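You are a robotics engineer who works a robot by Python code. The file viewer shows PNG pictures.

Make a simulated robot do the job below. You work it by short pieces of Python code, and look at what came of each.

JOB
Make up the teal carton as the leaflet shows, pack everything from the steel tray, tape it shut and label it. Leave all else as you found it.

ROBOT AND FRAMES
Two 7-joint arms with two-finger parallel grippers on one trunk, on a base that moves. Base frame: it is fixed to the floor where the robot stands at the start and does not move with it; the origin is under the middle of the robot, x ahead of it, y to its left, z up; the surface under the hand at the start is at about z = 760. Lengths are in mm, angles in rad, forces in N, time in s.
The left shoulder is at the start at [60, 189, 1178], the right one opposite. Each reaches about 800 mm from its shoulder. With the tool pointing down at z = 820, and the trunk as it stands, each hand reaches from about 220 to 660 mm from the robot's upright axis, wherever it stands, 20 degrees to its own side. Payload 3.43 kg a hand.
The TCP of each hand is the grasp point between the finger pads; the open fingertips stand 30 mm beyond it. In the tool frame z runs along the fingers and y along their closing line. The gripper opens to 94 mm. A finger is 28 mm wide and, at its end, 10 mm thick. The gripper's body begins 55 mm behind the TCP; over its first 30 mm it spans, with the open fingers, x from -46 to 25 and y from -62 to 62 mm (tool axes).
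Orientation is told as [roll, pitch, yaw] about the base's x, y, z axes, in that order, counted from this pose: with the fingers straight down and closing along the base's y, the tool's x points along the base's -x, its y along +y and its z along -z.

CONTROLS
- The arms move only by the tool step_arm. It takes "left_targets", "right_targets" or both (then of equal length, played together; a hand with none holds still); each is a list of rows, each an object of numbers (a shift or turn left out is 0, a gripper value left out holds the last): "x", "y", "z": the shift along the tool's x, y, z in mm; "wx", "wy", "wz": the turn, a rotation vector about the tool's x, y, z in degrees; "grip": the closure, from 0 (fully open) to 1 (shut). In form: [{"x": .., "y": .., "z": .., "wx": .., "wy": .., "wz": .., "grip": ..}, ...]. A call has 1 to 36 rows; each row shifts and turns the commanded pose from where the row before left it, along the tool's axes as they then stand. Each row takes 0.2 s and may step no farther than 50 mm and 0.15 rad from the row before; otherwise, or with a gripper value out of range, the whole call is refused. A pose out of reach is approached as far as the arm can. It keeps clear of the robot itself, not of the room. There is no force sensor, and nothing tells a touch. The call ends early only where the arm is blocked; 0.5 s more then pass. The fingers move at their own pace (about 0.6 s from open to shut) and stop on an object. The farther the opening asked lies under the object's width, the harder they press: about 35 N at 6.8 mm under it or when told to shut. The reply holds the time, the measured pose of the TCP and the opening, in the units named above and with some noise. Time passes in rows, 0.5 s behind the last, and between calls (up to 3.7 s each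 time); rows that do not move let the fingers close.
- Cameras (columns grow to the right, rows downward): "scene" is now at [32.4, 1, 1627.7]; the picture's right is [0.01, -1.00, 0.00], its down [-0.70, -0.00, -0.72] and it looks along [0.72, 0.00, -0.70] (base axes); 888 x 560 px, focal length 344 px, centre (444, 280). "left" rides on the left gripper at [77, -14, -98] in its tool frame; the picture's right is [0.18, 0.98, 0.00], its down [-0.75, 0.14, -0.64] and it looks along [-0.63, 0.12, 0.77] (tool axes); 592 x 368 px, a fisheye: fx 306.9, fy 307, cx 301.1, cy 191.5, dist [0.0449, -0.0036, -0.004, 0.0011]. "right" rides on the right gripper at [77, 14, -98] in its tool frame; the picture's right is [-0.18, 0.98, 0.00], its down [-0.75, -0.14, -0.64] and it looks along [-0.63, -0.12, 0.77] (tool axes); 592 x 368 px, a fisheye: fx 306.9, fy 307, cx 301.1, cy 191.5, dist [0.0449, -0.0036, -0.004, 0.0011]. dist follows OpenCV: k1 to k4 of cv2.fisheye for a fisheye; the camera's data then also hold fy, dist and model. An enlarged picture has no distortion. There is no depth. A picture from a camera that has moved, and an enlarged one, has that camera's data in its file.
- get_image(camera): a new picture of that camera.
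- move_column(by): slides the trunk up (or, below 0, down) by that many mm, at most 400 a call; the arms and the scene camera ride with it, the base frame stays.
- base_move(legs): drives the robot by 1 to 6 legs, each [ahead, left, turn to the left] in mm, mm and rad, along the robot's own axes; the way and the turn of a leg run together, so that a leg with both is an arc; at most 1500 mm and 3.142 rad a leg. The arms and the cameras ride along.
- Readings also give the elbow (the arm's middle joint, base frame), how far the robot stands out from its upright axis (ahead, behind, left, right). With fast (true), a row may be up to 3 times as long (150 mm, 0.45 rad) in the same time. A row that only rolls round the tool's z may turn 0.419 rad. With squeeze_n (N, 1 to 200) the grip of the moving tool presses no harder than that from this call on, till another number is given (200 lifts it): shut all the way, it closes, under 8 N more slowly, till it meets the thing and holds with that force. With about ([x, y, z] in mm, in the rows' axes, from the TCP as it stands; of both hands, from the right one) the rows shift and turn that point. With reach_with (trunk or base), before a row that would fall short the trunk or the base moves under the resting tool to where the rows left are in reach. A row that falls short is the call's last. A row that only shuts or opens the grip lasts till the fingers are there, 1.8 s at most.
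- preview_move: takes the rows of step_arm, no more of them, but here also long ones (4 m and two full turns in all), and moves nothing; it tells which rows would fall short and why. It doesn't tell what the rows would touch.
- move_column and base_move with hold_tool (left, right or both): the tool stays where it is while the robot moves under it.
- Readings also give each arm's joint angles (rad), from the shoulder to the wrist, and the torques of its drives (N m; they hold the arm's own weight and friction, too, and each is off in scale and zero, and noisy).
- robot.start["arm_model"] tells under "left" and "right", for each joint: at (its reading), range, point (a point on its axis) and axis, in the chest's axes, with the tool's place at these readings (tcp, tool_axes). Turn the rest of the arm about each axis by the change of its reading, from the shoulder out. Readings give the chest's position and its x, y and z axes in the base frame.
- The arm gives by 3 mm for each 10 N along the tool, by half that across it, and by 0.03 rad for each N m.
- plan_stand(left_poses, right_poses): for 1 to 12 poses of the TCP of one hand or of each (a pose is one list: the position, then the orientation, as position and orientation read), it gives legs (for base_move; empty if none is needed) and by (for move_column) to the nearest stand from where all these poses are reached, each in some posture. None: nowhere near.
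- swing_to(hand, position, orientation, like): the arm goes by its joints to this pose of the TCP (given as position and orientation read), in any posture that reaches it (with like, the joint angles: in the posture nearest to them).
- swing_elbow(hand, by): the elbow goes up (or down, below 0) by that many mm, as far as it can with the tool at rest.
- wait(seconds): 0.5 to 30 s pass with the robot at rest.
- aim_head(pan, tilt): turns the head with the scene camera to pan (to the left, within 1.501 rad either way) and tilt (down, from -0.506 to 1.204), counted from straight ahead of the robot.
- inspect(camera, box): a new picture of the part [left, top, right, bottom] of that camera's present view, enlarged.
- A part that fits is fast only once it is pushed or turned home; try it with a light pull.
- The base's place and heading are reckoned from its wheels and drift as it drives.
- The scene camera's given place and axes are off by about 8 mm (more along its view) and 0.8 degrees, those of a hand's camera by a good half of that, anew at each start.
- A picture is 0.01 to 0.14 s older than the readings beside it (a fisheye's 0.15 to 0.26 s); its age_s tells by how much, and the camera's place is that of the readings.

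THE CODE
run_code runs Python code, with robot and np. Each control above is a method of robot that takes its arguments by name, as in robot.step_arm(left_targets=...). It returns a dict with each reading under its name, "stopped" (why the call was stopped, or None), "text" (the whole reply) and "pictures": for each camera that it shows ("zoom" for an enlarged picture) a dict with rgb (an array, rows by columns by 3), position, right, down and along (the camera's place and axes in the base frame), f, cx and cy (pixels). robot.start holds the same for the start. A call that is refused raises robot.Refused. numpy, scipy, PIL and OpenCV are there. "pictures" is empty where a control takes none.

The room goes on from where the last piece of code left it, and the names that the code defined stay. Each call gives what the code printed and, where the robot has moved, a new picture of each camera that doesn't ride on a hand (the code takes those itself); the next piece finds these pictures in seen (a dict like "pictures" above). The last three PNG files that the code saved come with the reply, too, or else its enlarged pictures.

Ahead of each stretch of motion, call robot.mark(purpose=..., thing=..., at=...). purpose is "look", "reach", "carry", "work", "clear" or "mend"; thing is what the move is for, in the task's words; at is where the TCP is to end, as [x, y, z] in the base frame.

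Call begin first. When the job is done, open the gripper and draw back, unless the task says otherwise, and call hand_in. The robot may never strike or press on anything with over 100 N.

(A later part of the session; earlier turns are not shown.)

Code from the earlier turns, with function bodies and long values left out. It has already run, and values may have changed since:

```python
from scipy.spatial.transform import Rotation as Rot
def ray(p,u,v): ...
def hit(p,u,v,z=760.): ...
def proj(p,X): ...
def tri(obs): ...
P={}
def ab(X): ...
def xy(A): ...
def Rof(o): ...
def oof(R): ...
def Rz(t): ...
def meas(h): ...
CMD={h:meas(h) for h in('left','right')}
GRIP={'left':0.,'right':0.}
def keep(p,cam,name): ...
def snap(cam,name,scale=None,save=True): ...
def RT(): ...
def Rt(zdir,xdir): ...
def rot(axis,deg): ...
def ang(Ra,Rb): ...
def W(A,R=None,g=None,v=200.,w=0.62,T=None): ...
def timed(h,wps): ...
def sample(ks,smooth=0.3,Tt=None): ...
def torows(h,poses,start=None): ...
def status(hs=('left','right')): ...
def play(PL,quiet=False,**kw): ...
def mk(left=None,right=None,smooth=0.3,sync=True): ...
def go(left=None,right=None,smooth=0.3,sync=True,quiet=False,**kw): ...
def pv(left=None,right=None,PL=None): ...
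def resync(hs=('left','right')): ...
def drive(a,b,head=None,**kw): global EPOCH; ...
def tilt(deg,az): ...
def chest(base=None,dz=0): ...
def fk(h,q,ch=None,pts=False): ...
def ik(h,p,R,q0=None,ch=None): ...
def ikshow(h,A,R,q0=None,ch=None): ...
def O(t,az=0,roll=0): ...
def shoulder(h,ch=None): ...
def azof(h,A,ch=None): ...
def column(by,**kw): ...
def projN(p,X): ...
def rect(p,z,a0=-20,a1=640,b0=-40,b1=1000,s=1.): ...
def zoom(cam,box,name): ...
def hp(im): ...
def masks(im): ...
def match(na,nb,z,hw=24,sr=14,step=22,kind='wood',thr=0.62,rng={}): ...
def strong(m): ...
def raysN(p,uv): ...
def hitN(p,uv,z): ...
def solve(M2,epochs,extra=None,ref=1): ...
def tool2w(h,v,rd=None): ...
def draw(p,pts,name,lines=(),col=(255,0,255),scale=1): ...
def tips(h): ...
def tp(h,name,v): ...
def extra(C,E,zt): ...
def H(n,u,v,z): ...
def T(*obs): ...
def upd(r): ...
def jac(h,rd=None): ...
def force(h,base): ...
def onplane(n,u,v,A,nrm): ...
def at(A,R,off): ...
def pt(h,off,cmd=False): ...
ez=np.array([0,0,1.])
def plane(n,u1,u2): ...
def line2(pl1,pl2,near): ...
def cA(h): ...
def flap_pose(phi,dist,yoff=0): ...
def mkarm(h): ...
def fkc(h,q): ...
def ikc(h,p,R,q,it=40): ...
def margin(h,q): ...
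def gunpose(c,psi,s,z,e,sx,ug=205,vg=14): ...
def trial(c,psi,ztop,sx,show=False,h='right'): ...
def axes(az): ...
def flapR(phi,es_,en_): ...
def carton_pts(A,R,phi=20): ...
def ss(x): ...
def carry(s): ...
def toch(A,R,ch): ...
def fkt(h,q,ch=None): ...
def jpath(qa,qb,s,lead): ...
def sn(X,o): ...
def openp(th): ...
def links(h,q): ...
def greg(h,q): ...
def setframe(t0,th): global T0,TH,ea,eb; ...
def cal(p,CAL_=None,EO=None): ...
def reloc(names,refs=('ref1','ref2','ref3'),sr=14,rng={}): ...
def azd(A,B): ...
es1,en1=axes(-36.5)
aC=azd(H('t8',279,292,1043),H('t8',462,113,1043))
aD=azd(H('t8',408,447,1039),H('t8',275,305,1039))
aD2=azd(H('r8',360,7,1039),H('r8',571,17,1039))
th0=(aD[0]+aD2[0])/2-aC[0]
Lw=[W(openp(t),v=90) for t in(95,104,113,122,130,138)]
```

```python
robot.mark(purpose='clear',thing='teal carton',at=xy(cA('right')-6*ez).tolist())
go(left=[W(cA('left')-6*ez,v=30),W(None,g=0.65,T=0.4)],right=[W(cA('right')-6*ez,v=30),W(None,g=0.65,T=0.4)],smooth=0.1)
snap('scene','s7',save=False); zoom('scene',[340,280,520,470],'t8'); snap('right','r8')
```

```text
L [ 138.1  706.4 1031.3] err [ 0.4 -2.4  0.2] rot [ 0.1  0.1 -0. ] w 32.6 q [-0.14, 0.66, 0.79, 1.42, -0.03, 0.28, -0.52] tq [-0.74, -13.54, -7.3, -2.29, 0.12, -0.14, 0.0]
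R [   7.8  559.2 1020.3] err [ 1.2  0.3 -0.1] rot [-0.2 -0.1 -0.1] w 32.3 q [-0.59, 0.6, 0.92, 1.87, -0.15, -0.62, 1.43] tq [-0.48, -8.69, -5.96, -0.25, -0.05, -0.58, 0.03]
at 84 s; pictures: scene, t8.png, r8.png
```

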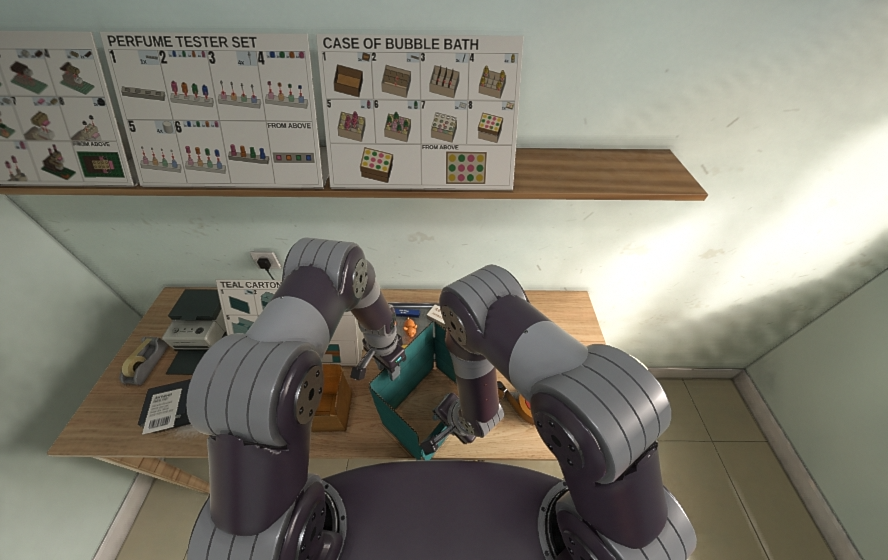

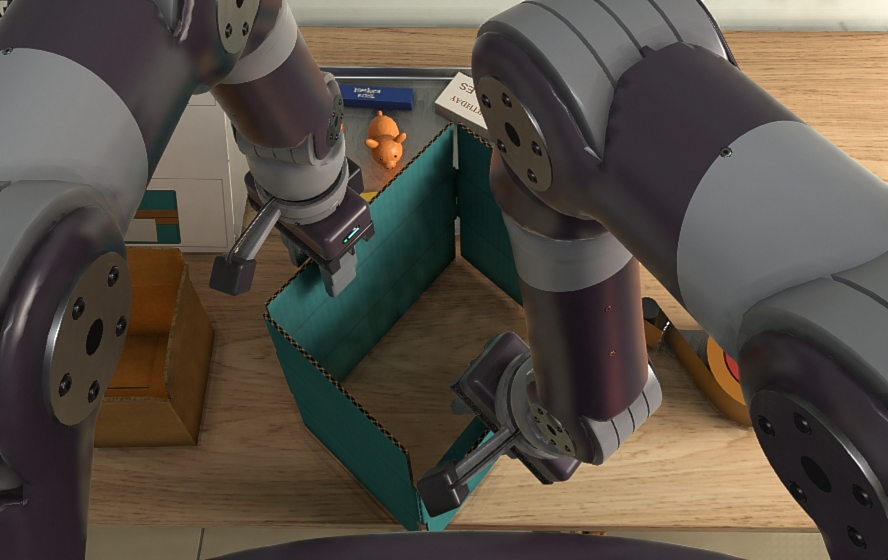

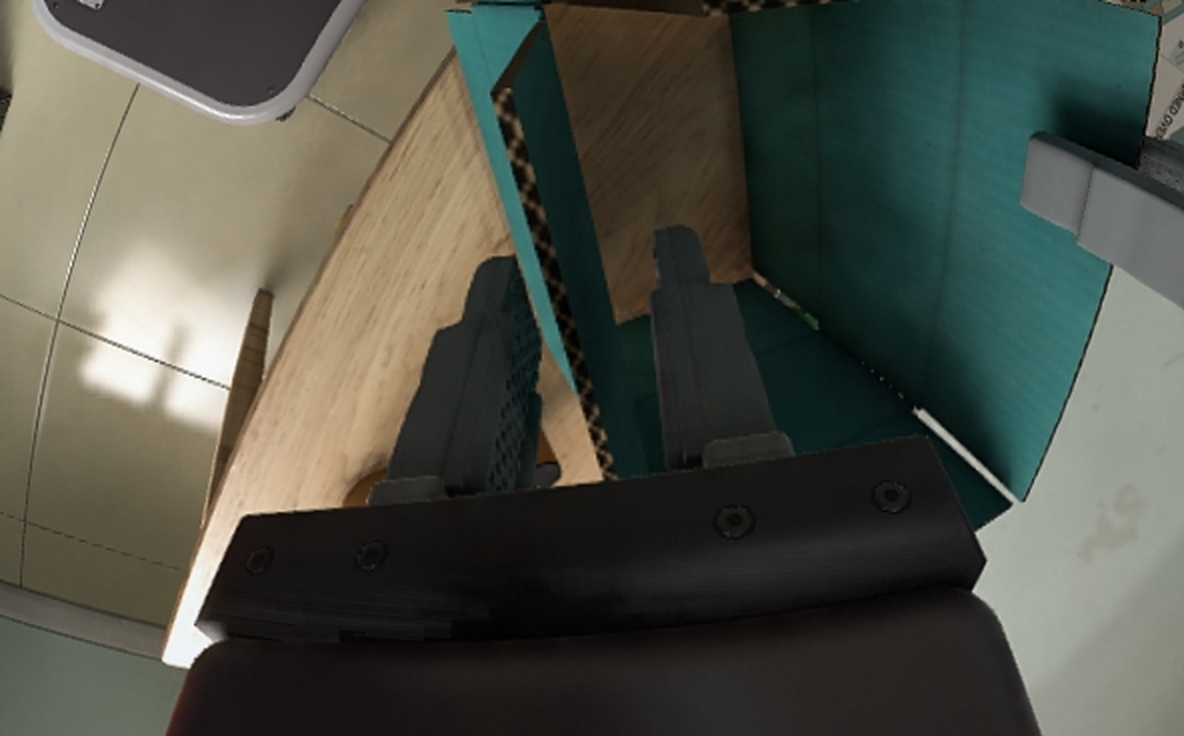

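```python
zt=1031
c1_,c2_,d1_,d2_=H('t8',268,306,zt),H('t8',451,123,zt),H('t8',409,455,zt-4),H('t8',266,317,zt-4)
aC=azd(c1_,c2_); aD=azd(d1_,d2_); print(aC,aD,aD[0]-aC[0],c1_,c2_,d1_,d2_)
print(T(('t8',451,123),('r8',512,251)),T(('t8',268,306),('r8',580,7)),T(('t8',456,258),('r8',376,137)))
AZ=aC[0]; es,en=axes(AZ); CC=(c1_+c2_)/2-86*en; CC[2]=0; print(CC)
def lean(out,deg,x):
    "fingers down, the wrist leaning toward out by deg; tool x toward x"
    return Rt(-np.cos(np.radians(deg))*ez-np.sin(np.radians(deg))*np.array(out),x)
TIP=[0,0,30]
RLm=lean(-es,22,-es); RRm=lean(es,0,-en)
pL=at(CC-148*es+1005*ez,RLm,TIP); pR=at(CC+145*es+1005*ez,RRm,TIP)
zr=RT().T@CMD['right'][1][:,2]
Lw=[W(cA('left')+55*ez,v=120),W(at(CC-140*es+30*en+1060*ez,RLm,TIP),RLm,g=1,v=150),W(pL,v=100)]
Rw=[W(cA('right')-65*zr,v=120),W(at(CC+60*es-70*en+1075*ez,RRm,TIP),lean(-en,6,-es*0.4-en),g=0.9),W(at(CC+145*es-10*en+1060*ez,RRm,TIP),RRm,g=1),W(pR,v=100)]
pv(Lw,Rw)
ch=chest()
for h,A,R in(('left',pL,RLm),('right',pR,RRm),('right',pR-100*es,RRm)):
    print(ikc(h,*toch(A,R,ch),np.array([0,.6,.5,1.6,0,.3,0]))[0].round(2).tolist())
```

```text
(-38.8, 231.6) (48.8, 162.0) 87.6 [  90.7  743.2 1031. ] [ 271.2  598.1 1031. ] [ -23.6  622.5 1027. ] [  83.1  744.4 1027. ]
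(array([ 268.5,  598.6, 1035.1]), [0.6, 0.6]) (array([  88.2,  743. , 1034.8]), [1.0, 1.0]) (array([265.6, 595.9, 771.5]), [1.0, 1.0])
[127.1 603.7   0. ]
rows 21 left hand would fall short: row 18, 19, 21 (row 18: joint 3, 7 at its end (1 is at the shoulder); short by 8.0 mm and 0.0 rad; another posture of the arm reaches the last pose; with reach_with the robot looks for a place from which the rows are in reach)
right hand would fall short: row 15, 16, 17, 18 (row 15: joint 5 at its end (1 is at the shoulder); short by 17.0 mm and 0.07 rad; another posture of the arm reaches the last pose; with reach_with the robot looks for a place from which the rows are in reach)
[-0.03, -0.17, 1.64, 1.55, 2.47, 0.39, -2.98]
[-0.28, 1.11, 0.26, 1.18, 0.0, 0.59, -0.62]
[-0.47, 0.94, 0.41, 1.37, 0.0, 0.42, -0.43]
at 84 s; pictures: scene
```

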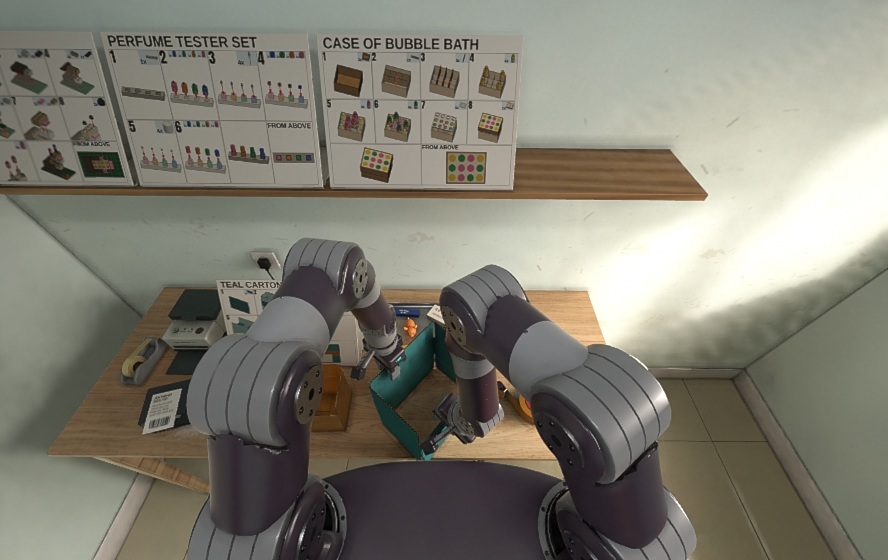

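```python
def inpl(h,A,t,xaz):
    "tool tilted forward by t deg within the arm's plane; tool x toward azimuth xaz"
    return Rt(tilt(t,azof(h,A)),axes(xaz)[0])
def state(h,off=TIP):
    p,R=CMD[h]; Rr=RT().T@R; A=ab(p+R@np.array(off,float)); f=axes(azof(h,A))[0]
    t=np.degrees(np.arctan2(Rr[:,2]@f,-Rr[2,2])); x=Rr[:,0]-Rr[:,2]*Rr[2,0]/Rr[2,2]
    return A,t,np.degrees(np.arctan2(x[1],x[0]))
def seg(h,pts,off=TIP,start=None,near=None):
    "pts: (point, tilt, x azimuth, grip, speed); dense in-plane waypoints for the point at off"
    A0,t0,x0=start or state(h,off); g0=GRIP[h]; out=[]; first=start is None
    if near is not None: x0+=360*round((near-x0)/360)
    elif pts[0][2] is not None: x0+=360*round((pts[0][2]-x0)/360)
    E0=Rot.from_matrix(CMD[h][1]@inpl(h,A0,t0,x0).T).as_rotvec()
    for A,t,x,g,v in pts:
        A=A0 if A is None else np.array(A,float); t=t0 if t is None else t; x=x0 if x is None else x; g=g0 if g is None else g
        n=int(max(1,np.linalg.norm(A-A0)/15,abs(t-t0)/4,abs(x-x0)/8))
        for s in np.arange(1,n+1)/n:
            Ai=A0+(A-A0)*s; R=inpl(h,Ai,t0+(t-t0)*s,x0+(x-x0)*s)
            if first: R=Rot.from_rotvec(E0*(1-s)).as_matrix()@R
            out.append(W(at(Ai,R,off),R,g=g0+(g-g0)*s,v=v,T=abs(g-g0)*0.6/n))
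        A0,t0,x0,g0=A,t,x,g; first=False
    return out
print(state('left'),state('right'))
AL,tL,xL=state('left'); AR,tR,xR=state('right')
Lw=seg('left',[(AL+55*ez,0,AZ+180,None,120),(CC-145*es+25*en+1062*ez,8,AZ+180,1,150),(CC-146*es+1010*ez,8,None,1,100)])
Rw=seg('right',[(AR-62*zr,tR,AZ+180,None,120),(CC+50*es-60*en+1075*ez,5,AZ+225,0.9,200),(CC+146*es-10*en+1062*ez,0,AZ+270,1,200),(CC+146*es+1010*ez,0,None,1,100)])
pv(Lw,Rw)
```

```text
(array([ 137.7,  709. , 1001.1]), np.float64(-0.13371591705383107), np.float64(140.33786685398462)) (array([ 14. , 567.2, 992.5]), np.float64(21.424303657399836), np.float64(140.42858390550708))
rows 21 every row is in reach
at 84 s; pictures: scene
```

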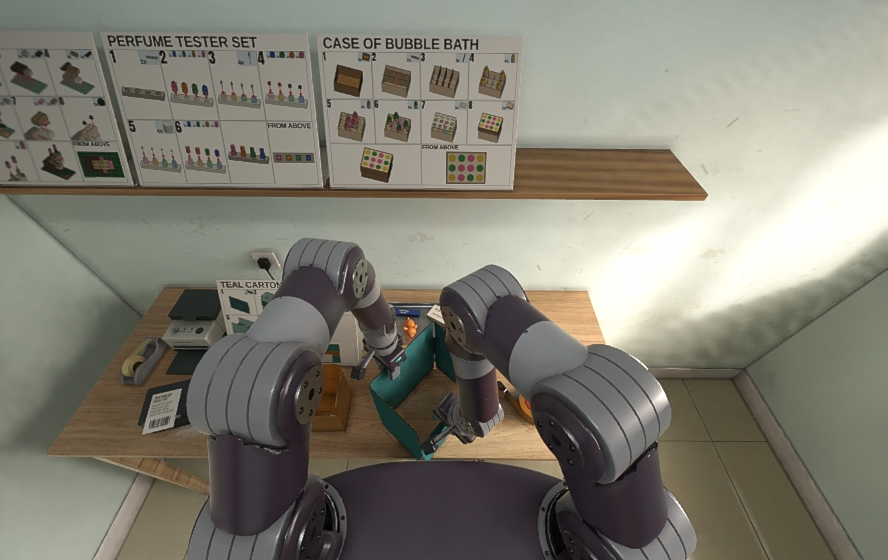

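```python
robot.mark(purpose='reach',thing='short bottom flaps of the teal carton',at=Rw[-1]['p'].tolist())
go(Lw,Rw)
snap('scene','s7',save=False); zoom('scene',[340,280,520,470],'t8'); snap('right','r8'); snap('left','l8')
```

```text
L [   9.4  694.2 1039.2] err [ 0.1 -2.  -0.5] rot [ 0.1 -0.1  0.1] w 0.0 q [-0.27, -0.15, 1.68, 1.45, -0.26, 0.02, -0.15] tq [-0.45, -7.29, -6.95, -1.86, 0.05, -0.27, 0.03]
R [ 240.4  511.2 1039.8] err [-0.4 -1.  -0.2] rot [ 0.2 -0.  -0.2] w 0.1 q [-0.28, 1.25, -0.09, 1.42, 0.0, 0.55, -0.62] tq [-0.09, -13.33, -9.13, -3.5, 0.05, 0.15, -0.06]
at 90 s; pictures: scene, t8.png, r8.png, l8.png
```

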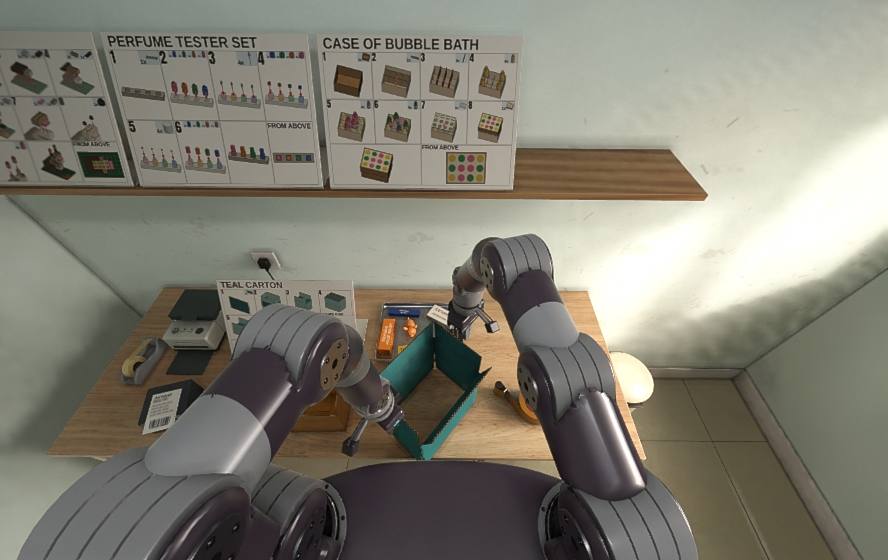

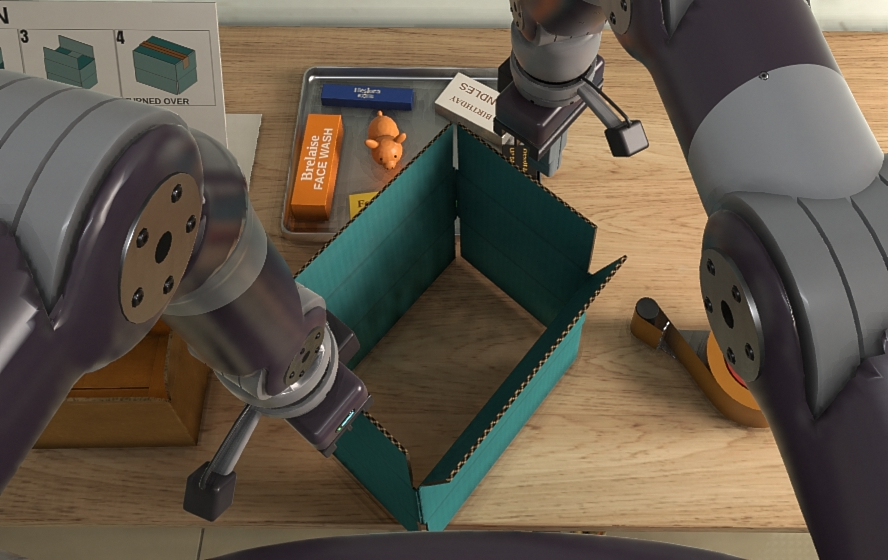

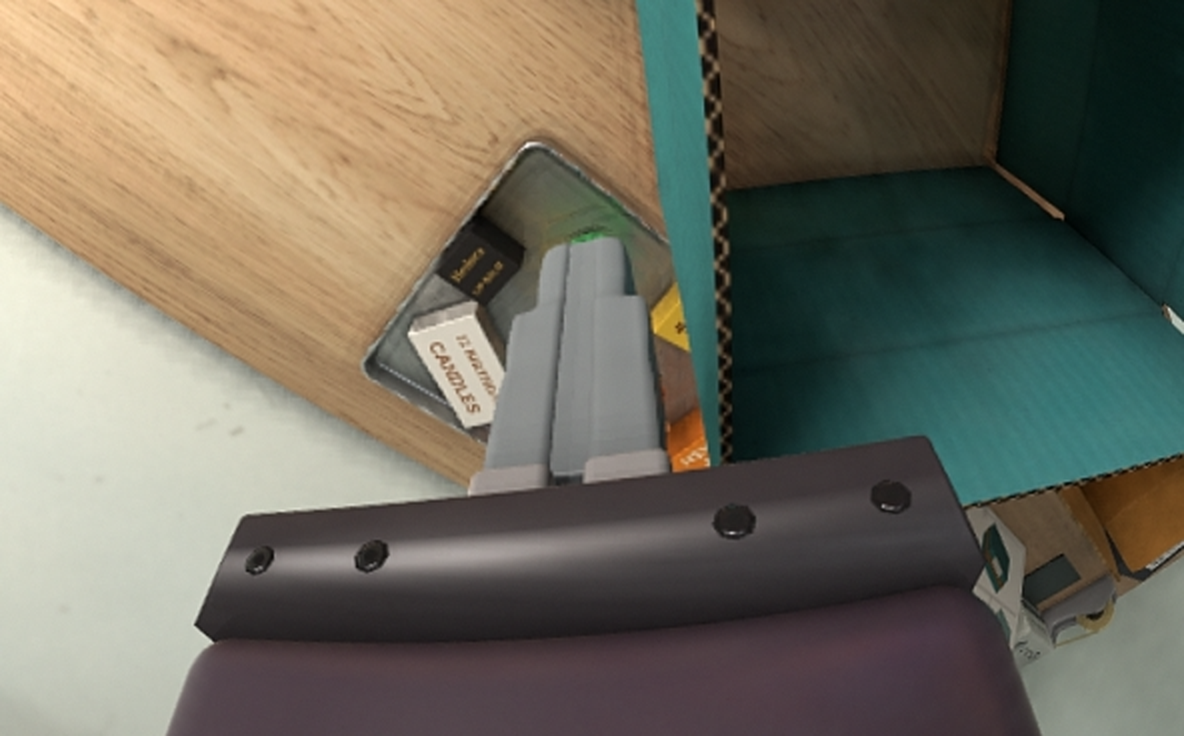

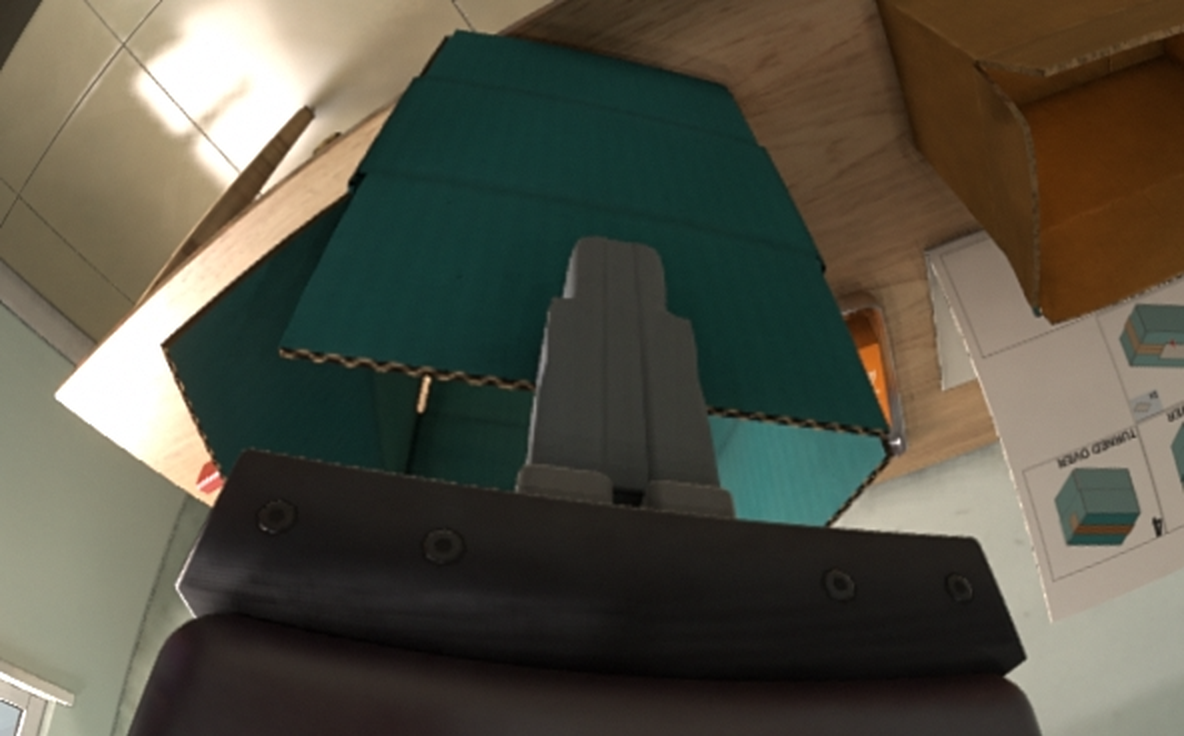

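```python
print('Df near top',T(('l8',140,176.5),('t8',409,455)))
print('Bf near top',T(('l8',81.5,173),('t8',449,481)))
print('wall corner top',T(('l8',175,91.5),('t8',417,489)))
print('far corner minor crease',T(('r8',582,153),('t8',457,170)),'far slot low',T(('r8',530,108),('t8',457,218)),'bottom',T(('r8',499,81),('t8',459,256)))
print('Af corners',H('t8',459,124,1030),H('t8',595,226,1030),'Bf far',H('t8',626,257,1028))
def boxlines(C,az,z0,z1,L=238,Wd=172):
    s,n=axes(az); c=[C*[1,1,0]+i*L/2*s+j*Wd/2*n for i,j in((1,1),(1,-1),(-1,-1),(-1,1),(1,1))]
    return [[xy(p+z*ez) for p in c] for z in(z0,z1)]+[[xy(p+z0*ez),xy(p+z1*ez)] for p in c[:4]]
draw(cal(P['t8']),[],'a',boxlines(CC,AZ,849,948)+boxlines(CC,AZ,763,1034))
draw(cal(P['l8']),[],'b',boxlines(CC,AZ,849,948)+boxlines(CC,AZ,763,1034),scale=2)
```

```text
Df near top (array([ -24.1,  622.3, 1028.2]), [0.3, 0.3])
Bf near top (array([ -42.6,  592.1, 1026.9]), [1.1, 1.1])
wall corner top (array([-27. , 619.6, 950.3]), [1.0, 1.0])
far corner minor crease (array([ 161.8,  576.2, 1086.1]), [25.2, 25.2]) far slot low (array([ 153.3,  580. , 1038.8]), [16.4, 16.4]) bottom (array([145.5, 582.1, 997.1]), [9.8, 9.8])
Af corners [ 271.2  590.6 1030. ] [ 165.8  470.6 1030. ] Bf far [ 137.8  446.  1028. ]
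at 90 s; pictures: a.png, b.png
```

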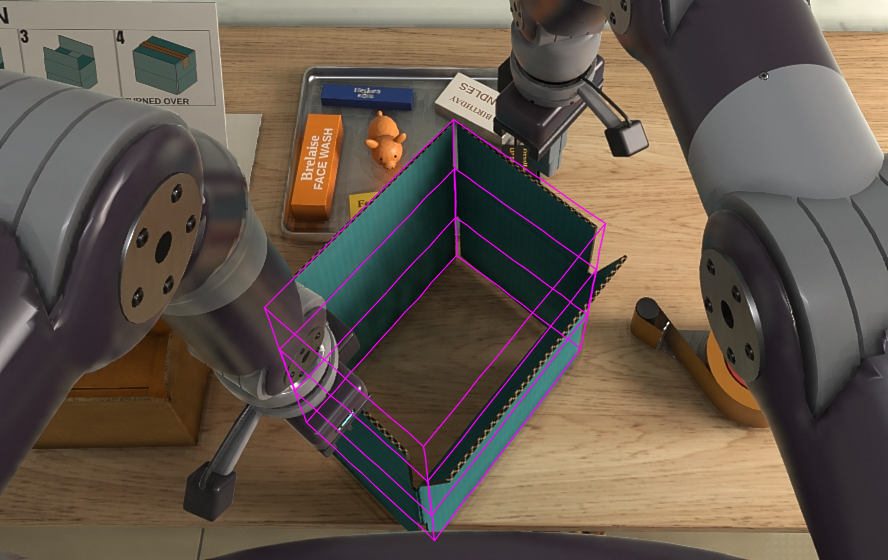

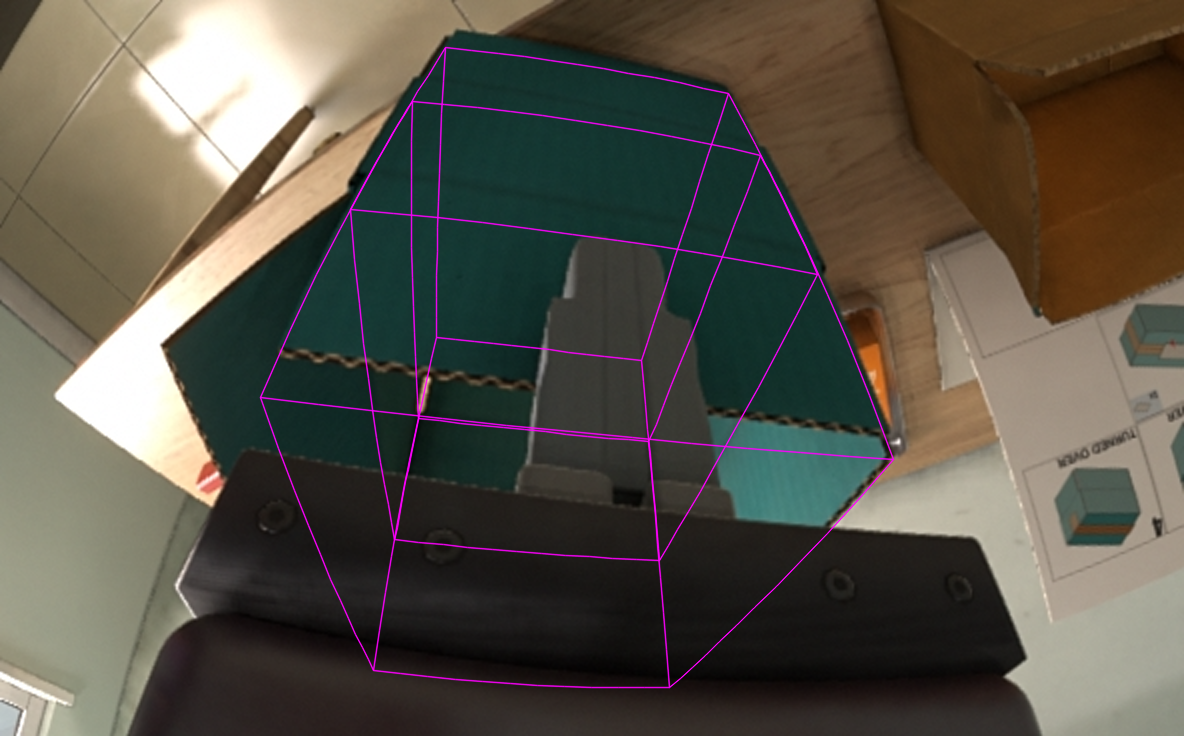

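```python
def arc(Hg,inw,beta,rho,hw,tau):
    b_=np.radians(beta); d=np.sin(b_)*inw+np.cos(b_)*ez; n=-np.cos(b_)*inw+np.sin(b_)*ez
    return Hg+rho*d+(1.7+hw*abs(np.cos(b_+np.radians(tau))))*n
em=axes(-41.2)[0]; HL=np.array([29.5,683.4,944]); HR=np.array([218.5,530.6,944])
def tauL(b_): return float(np.interp(b_,[0,60,90,140],[8,20,22,14]))
def minors(bs,v=70,rho=64):
    return (seg('left',[(arc(HL,em,b_,rho,14,tauL(b_)),tauL(b_),None,1,v) for b_ in bs]),seg('right',[(arc(HR,-em,b_,rho,9,0),0,None,1,v) for b_ in bs]))
Lw,Rw=minors([0,12,25,40,55,70,85,100])
robot.mark(purpose='work',thing='short bottom flaps of the teal carton',at=Rw[-1]['p'].tolist())
pv(Lw,Rw)
```

```text
rows 12 every row is in reach
at 90 s; pictures: scene
```

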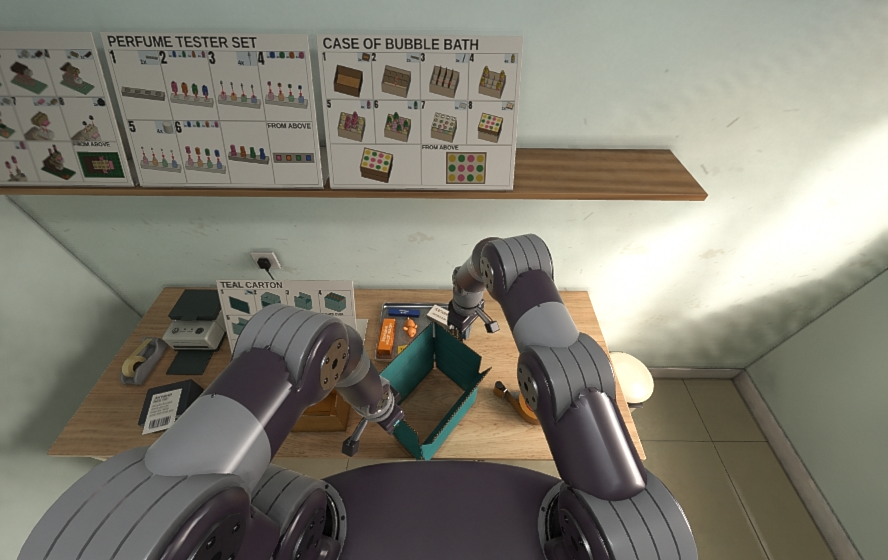

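```python
go(Lw,Rw)
snap('scene','s7',save=False); zoom('scene',[340,280,520,470],'t8'); snap('right','r8'); snap('left','l8')
```

```text
L [ 65.2 642.3 984.8] err [-3.1 -2.3 15.1] rot [ 0.7 -0.7 -0.2] w 0.0 q [-0.38, 0.43, 1.41, 1.3, 0.04, -0.36, -0.37] tq [-3.27, 0.14, 1.37, 0.44, -0.65, 1.21, 0.23]
R [171.3 570.3 985.3] err [ 0.6 -2.2 19.2] rot [-0.1 -0.7  0.2] w 0.1 q [-0.45, 1.3, -0.01, 1.49, -0.01, 0.35, -0.43] tq [-6.39, 1.92, 1.83, 0.58, 0.93, -1.35, 0.26]
at 93 s; pictures: scene, t8.png, r8.png, l8.png
```

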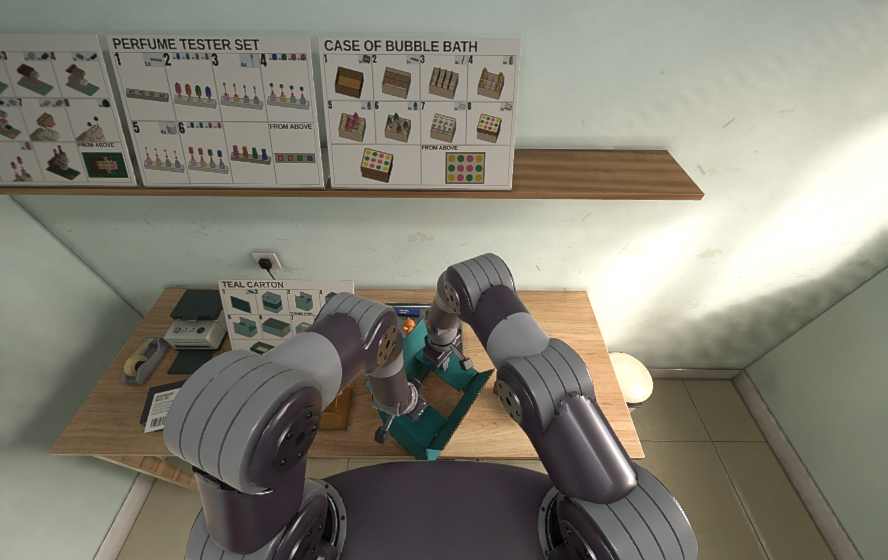

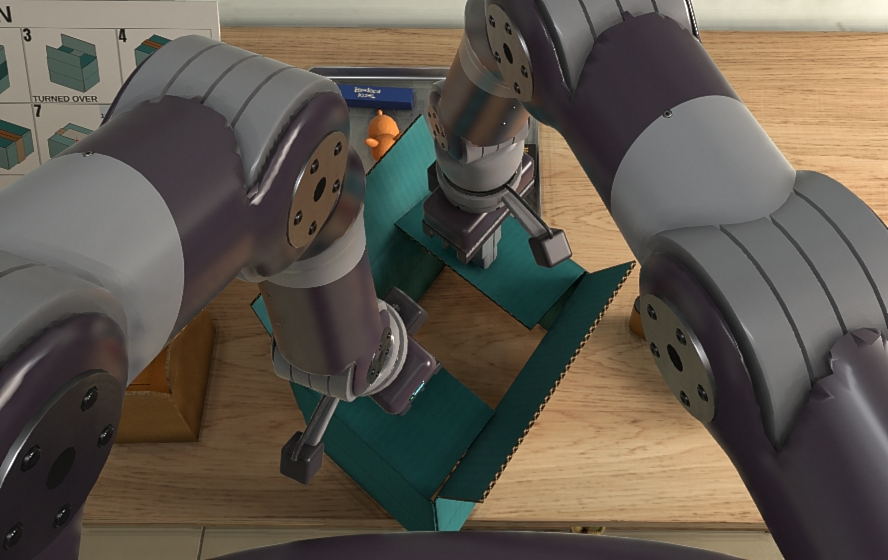

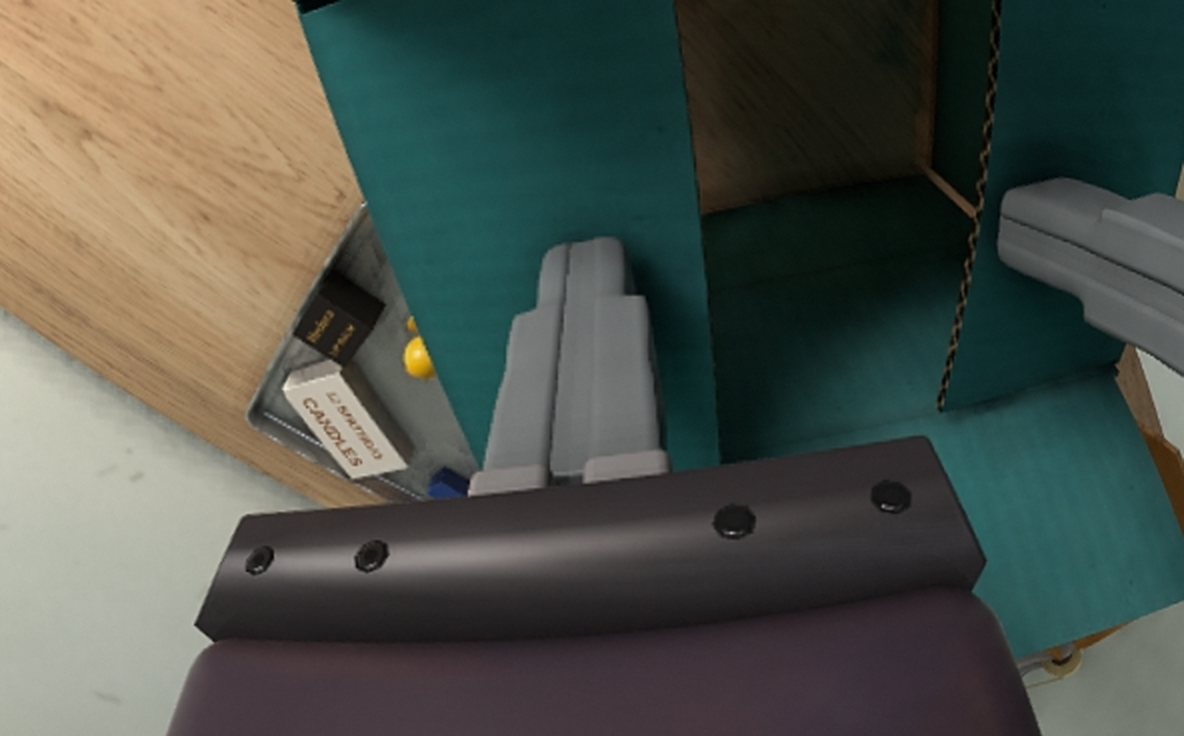

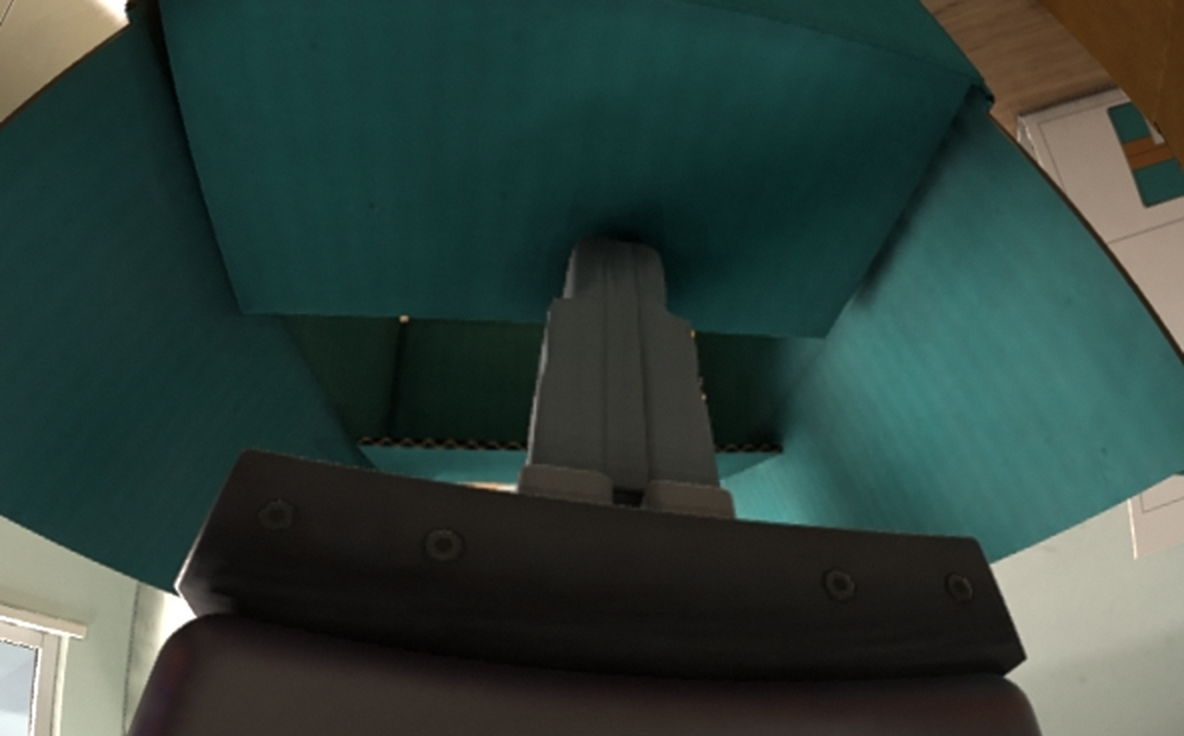

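```python
print('Bwall',azd(H('t8',437,500,949),H('t8',590,275,949)),'Af edge',azd(H('t8',530,328,953),H('t8',397,226,953)))
print('Df edge l8',azd(H('l8',121,156,953),H('l8',414,169,953)),'hinge',azd(H('l8',79,0,946),H('l8',488,41,946)))
print(H('t8',437,500,949),H('t8',590,275,949),H('l8',488,41,946),H('l8',121,156,953),H('l8',414,169,953),H('t8',530,328,953),H('t8',397,226,953))
robot.mark(purpose='mend',thing='short bottom flaps of the teal carton',at=xy(cA('right')+28*ez).tolist())
go(left=[W(cA('left')+26*ez,v=80)],right=[W(cA('right')+29*ez,v=80)],smooth=0.1)
snap('scene','s7',save=False); zoom('scene',[340,280,520,470],'t8'); snap('right','r8'); snap('left','l8')
```

```text
Bwall (-34.9, 237.0) Af edge (51.0, 159.8)
Df edge l8 (51.5, 171.6) hinge (51.9, 162.9)
[-39.4 602.6 949. ] [155.1 467.2 949. ] [ 64.3 736.2 946. ] [ 30.3 549.2 953. ] [137.1 683.5 953. ] [102.1 524.5 953. ] [202.6 648.7 953. ]
L [ 67.6 642.9 997.5] err [-0.7 -1.8  1.8] rot [ 0.2 -0.2 -0.3] w 0.0 q [-0.38, 0.36, 1.41, 1.36, 0.02, -0.35, -0.34] tq [-0.37, -10.06, -6.11, -2.09, -0.06, -0.69, 0.06]
R [170.9 572.9 996.2] err [0.2 0.4 1.1] rot [-0.1 -0.1  0.1] w 0.1 q [-0.45, 1.25, 0.0, 1.53, -0.01, 0.36, -0.43] tq [-1.74, -11.94, -7.65, -2.12, 0.11, 0.42, 0.01]
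at 94 s; pictures: scene, t8.png, r8.png, l8.png
```

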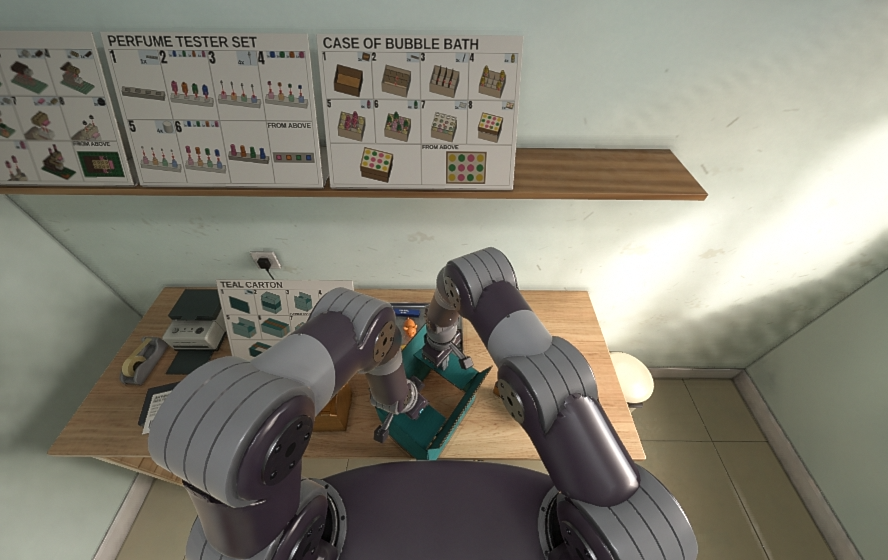

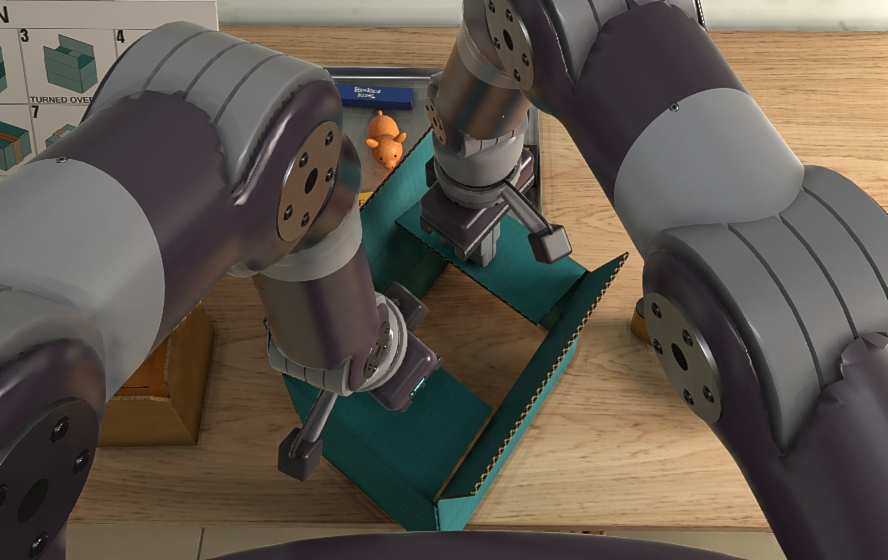

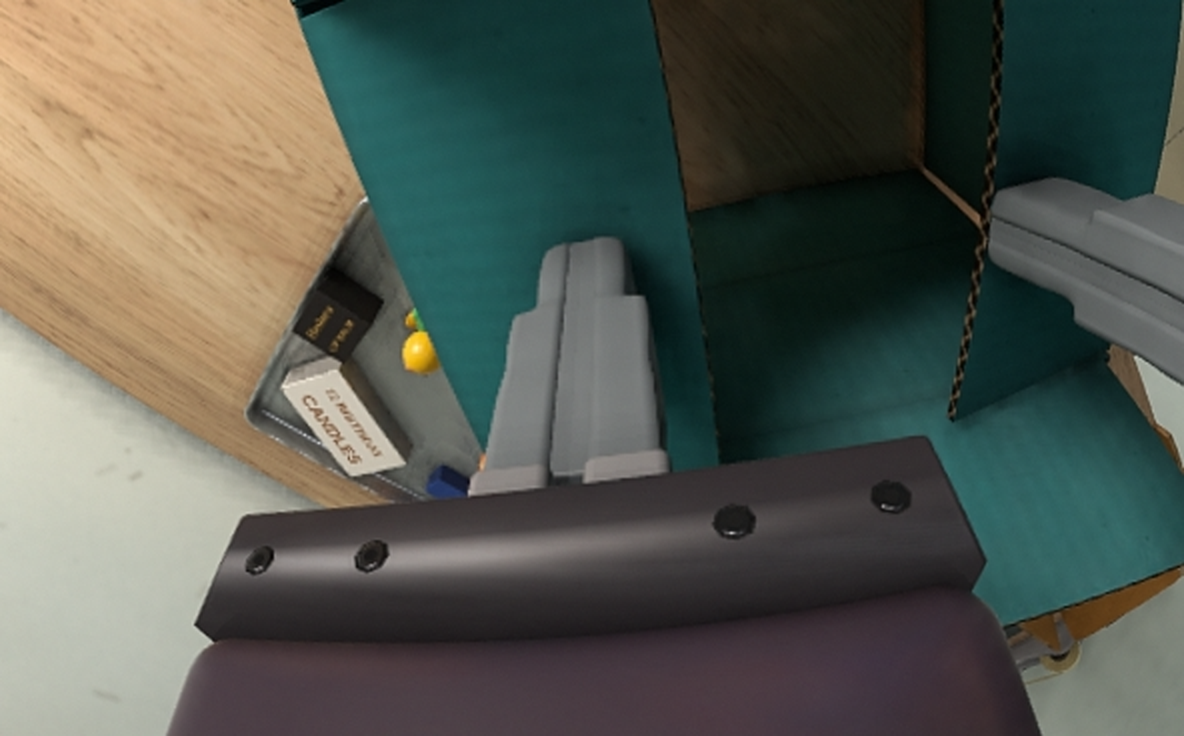

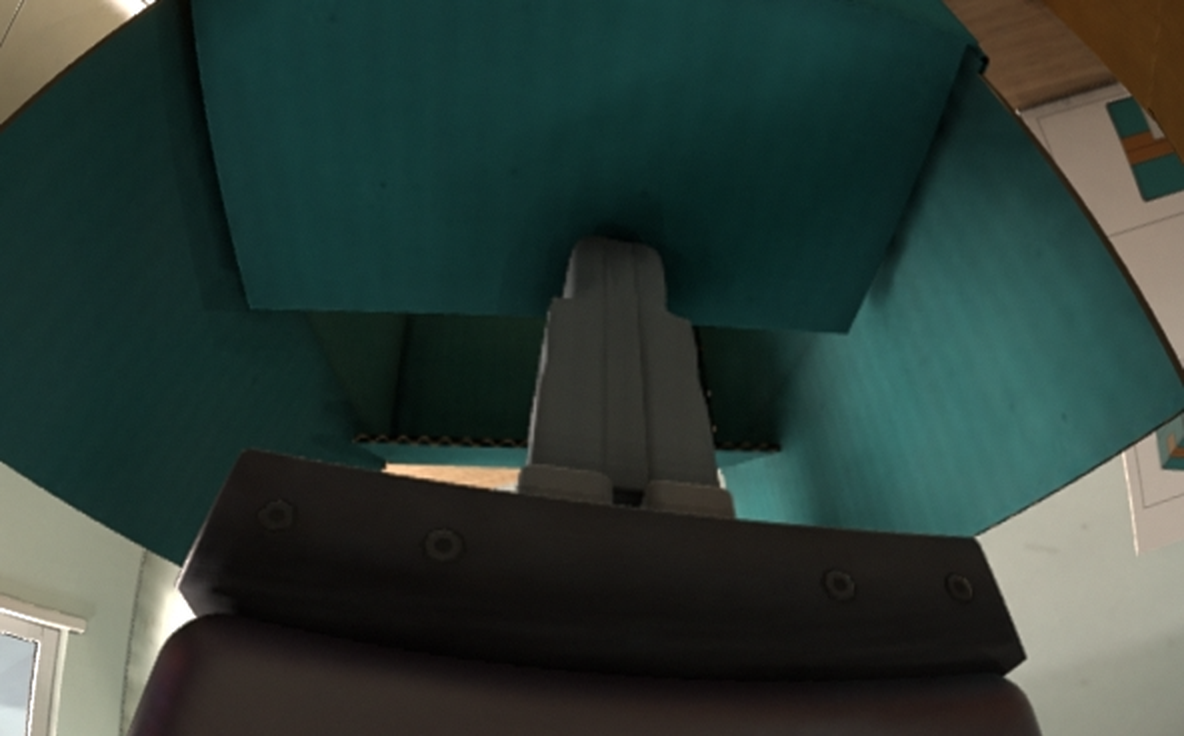

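```python
em,emn=axes(-38.7)
robot.mark(purpose='mend',thing='short bottom flaps of the teal carton',at=xy(cA('right')-7*emn-6*ez).tolist())
go(left=[W(cA('left')-5*ez+1*em,v=30),W(cA('left')+7*emn-6*ez+1*em,v=15)],right=[W(cA('right')-5*ez-1*em,v=30),W(cA('right')-7*emn-6*ez-1*em,v=15)],smooth=0.1)
snap('scene','s7',save=False); zoom('scene',[400,350,510,470],'t8'); snap('right','r8'); snap('left','l8')
```

```text
L [ 72.8 646.9 991.2] err [-0.7 -2.6  1.5] rot [-0.  -0.1 -0.2] w 0.0 q [-0.35, 0.4, 1.41, 1.33, -0.02, -0.35, -0.33] tq [-0.55, -9.72, -5.99, -1.77, 0.21, -0.48, -0.04]
R [165.4 568.4 991.3] err [-0.1  0.8  2.2] rot [ 0.  -0.   0.1] w 0.1 q [-0.45, 1.25, 0.01, 1.55, 0.0, 0.33, -0.45] tq [-0.24, -11.46, -7.07, -2.0, -0.01, 0.51, 0.02]
at 95 s; pictures: scene, t8.png, r8.png, l8.png
```

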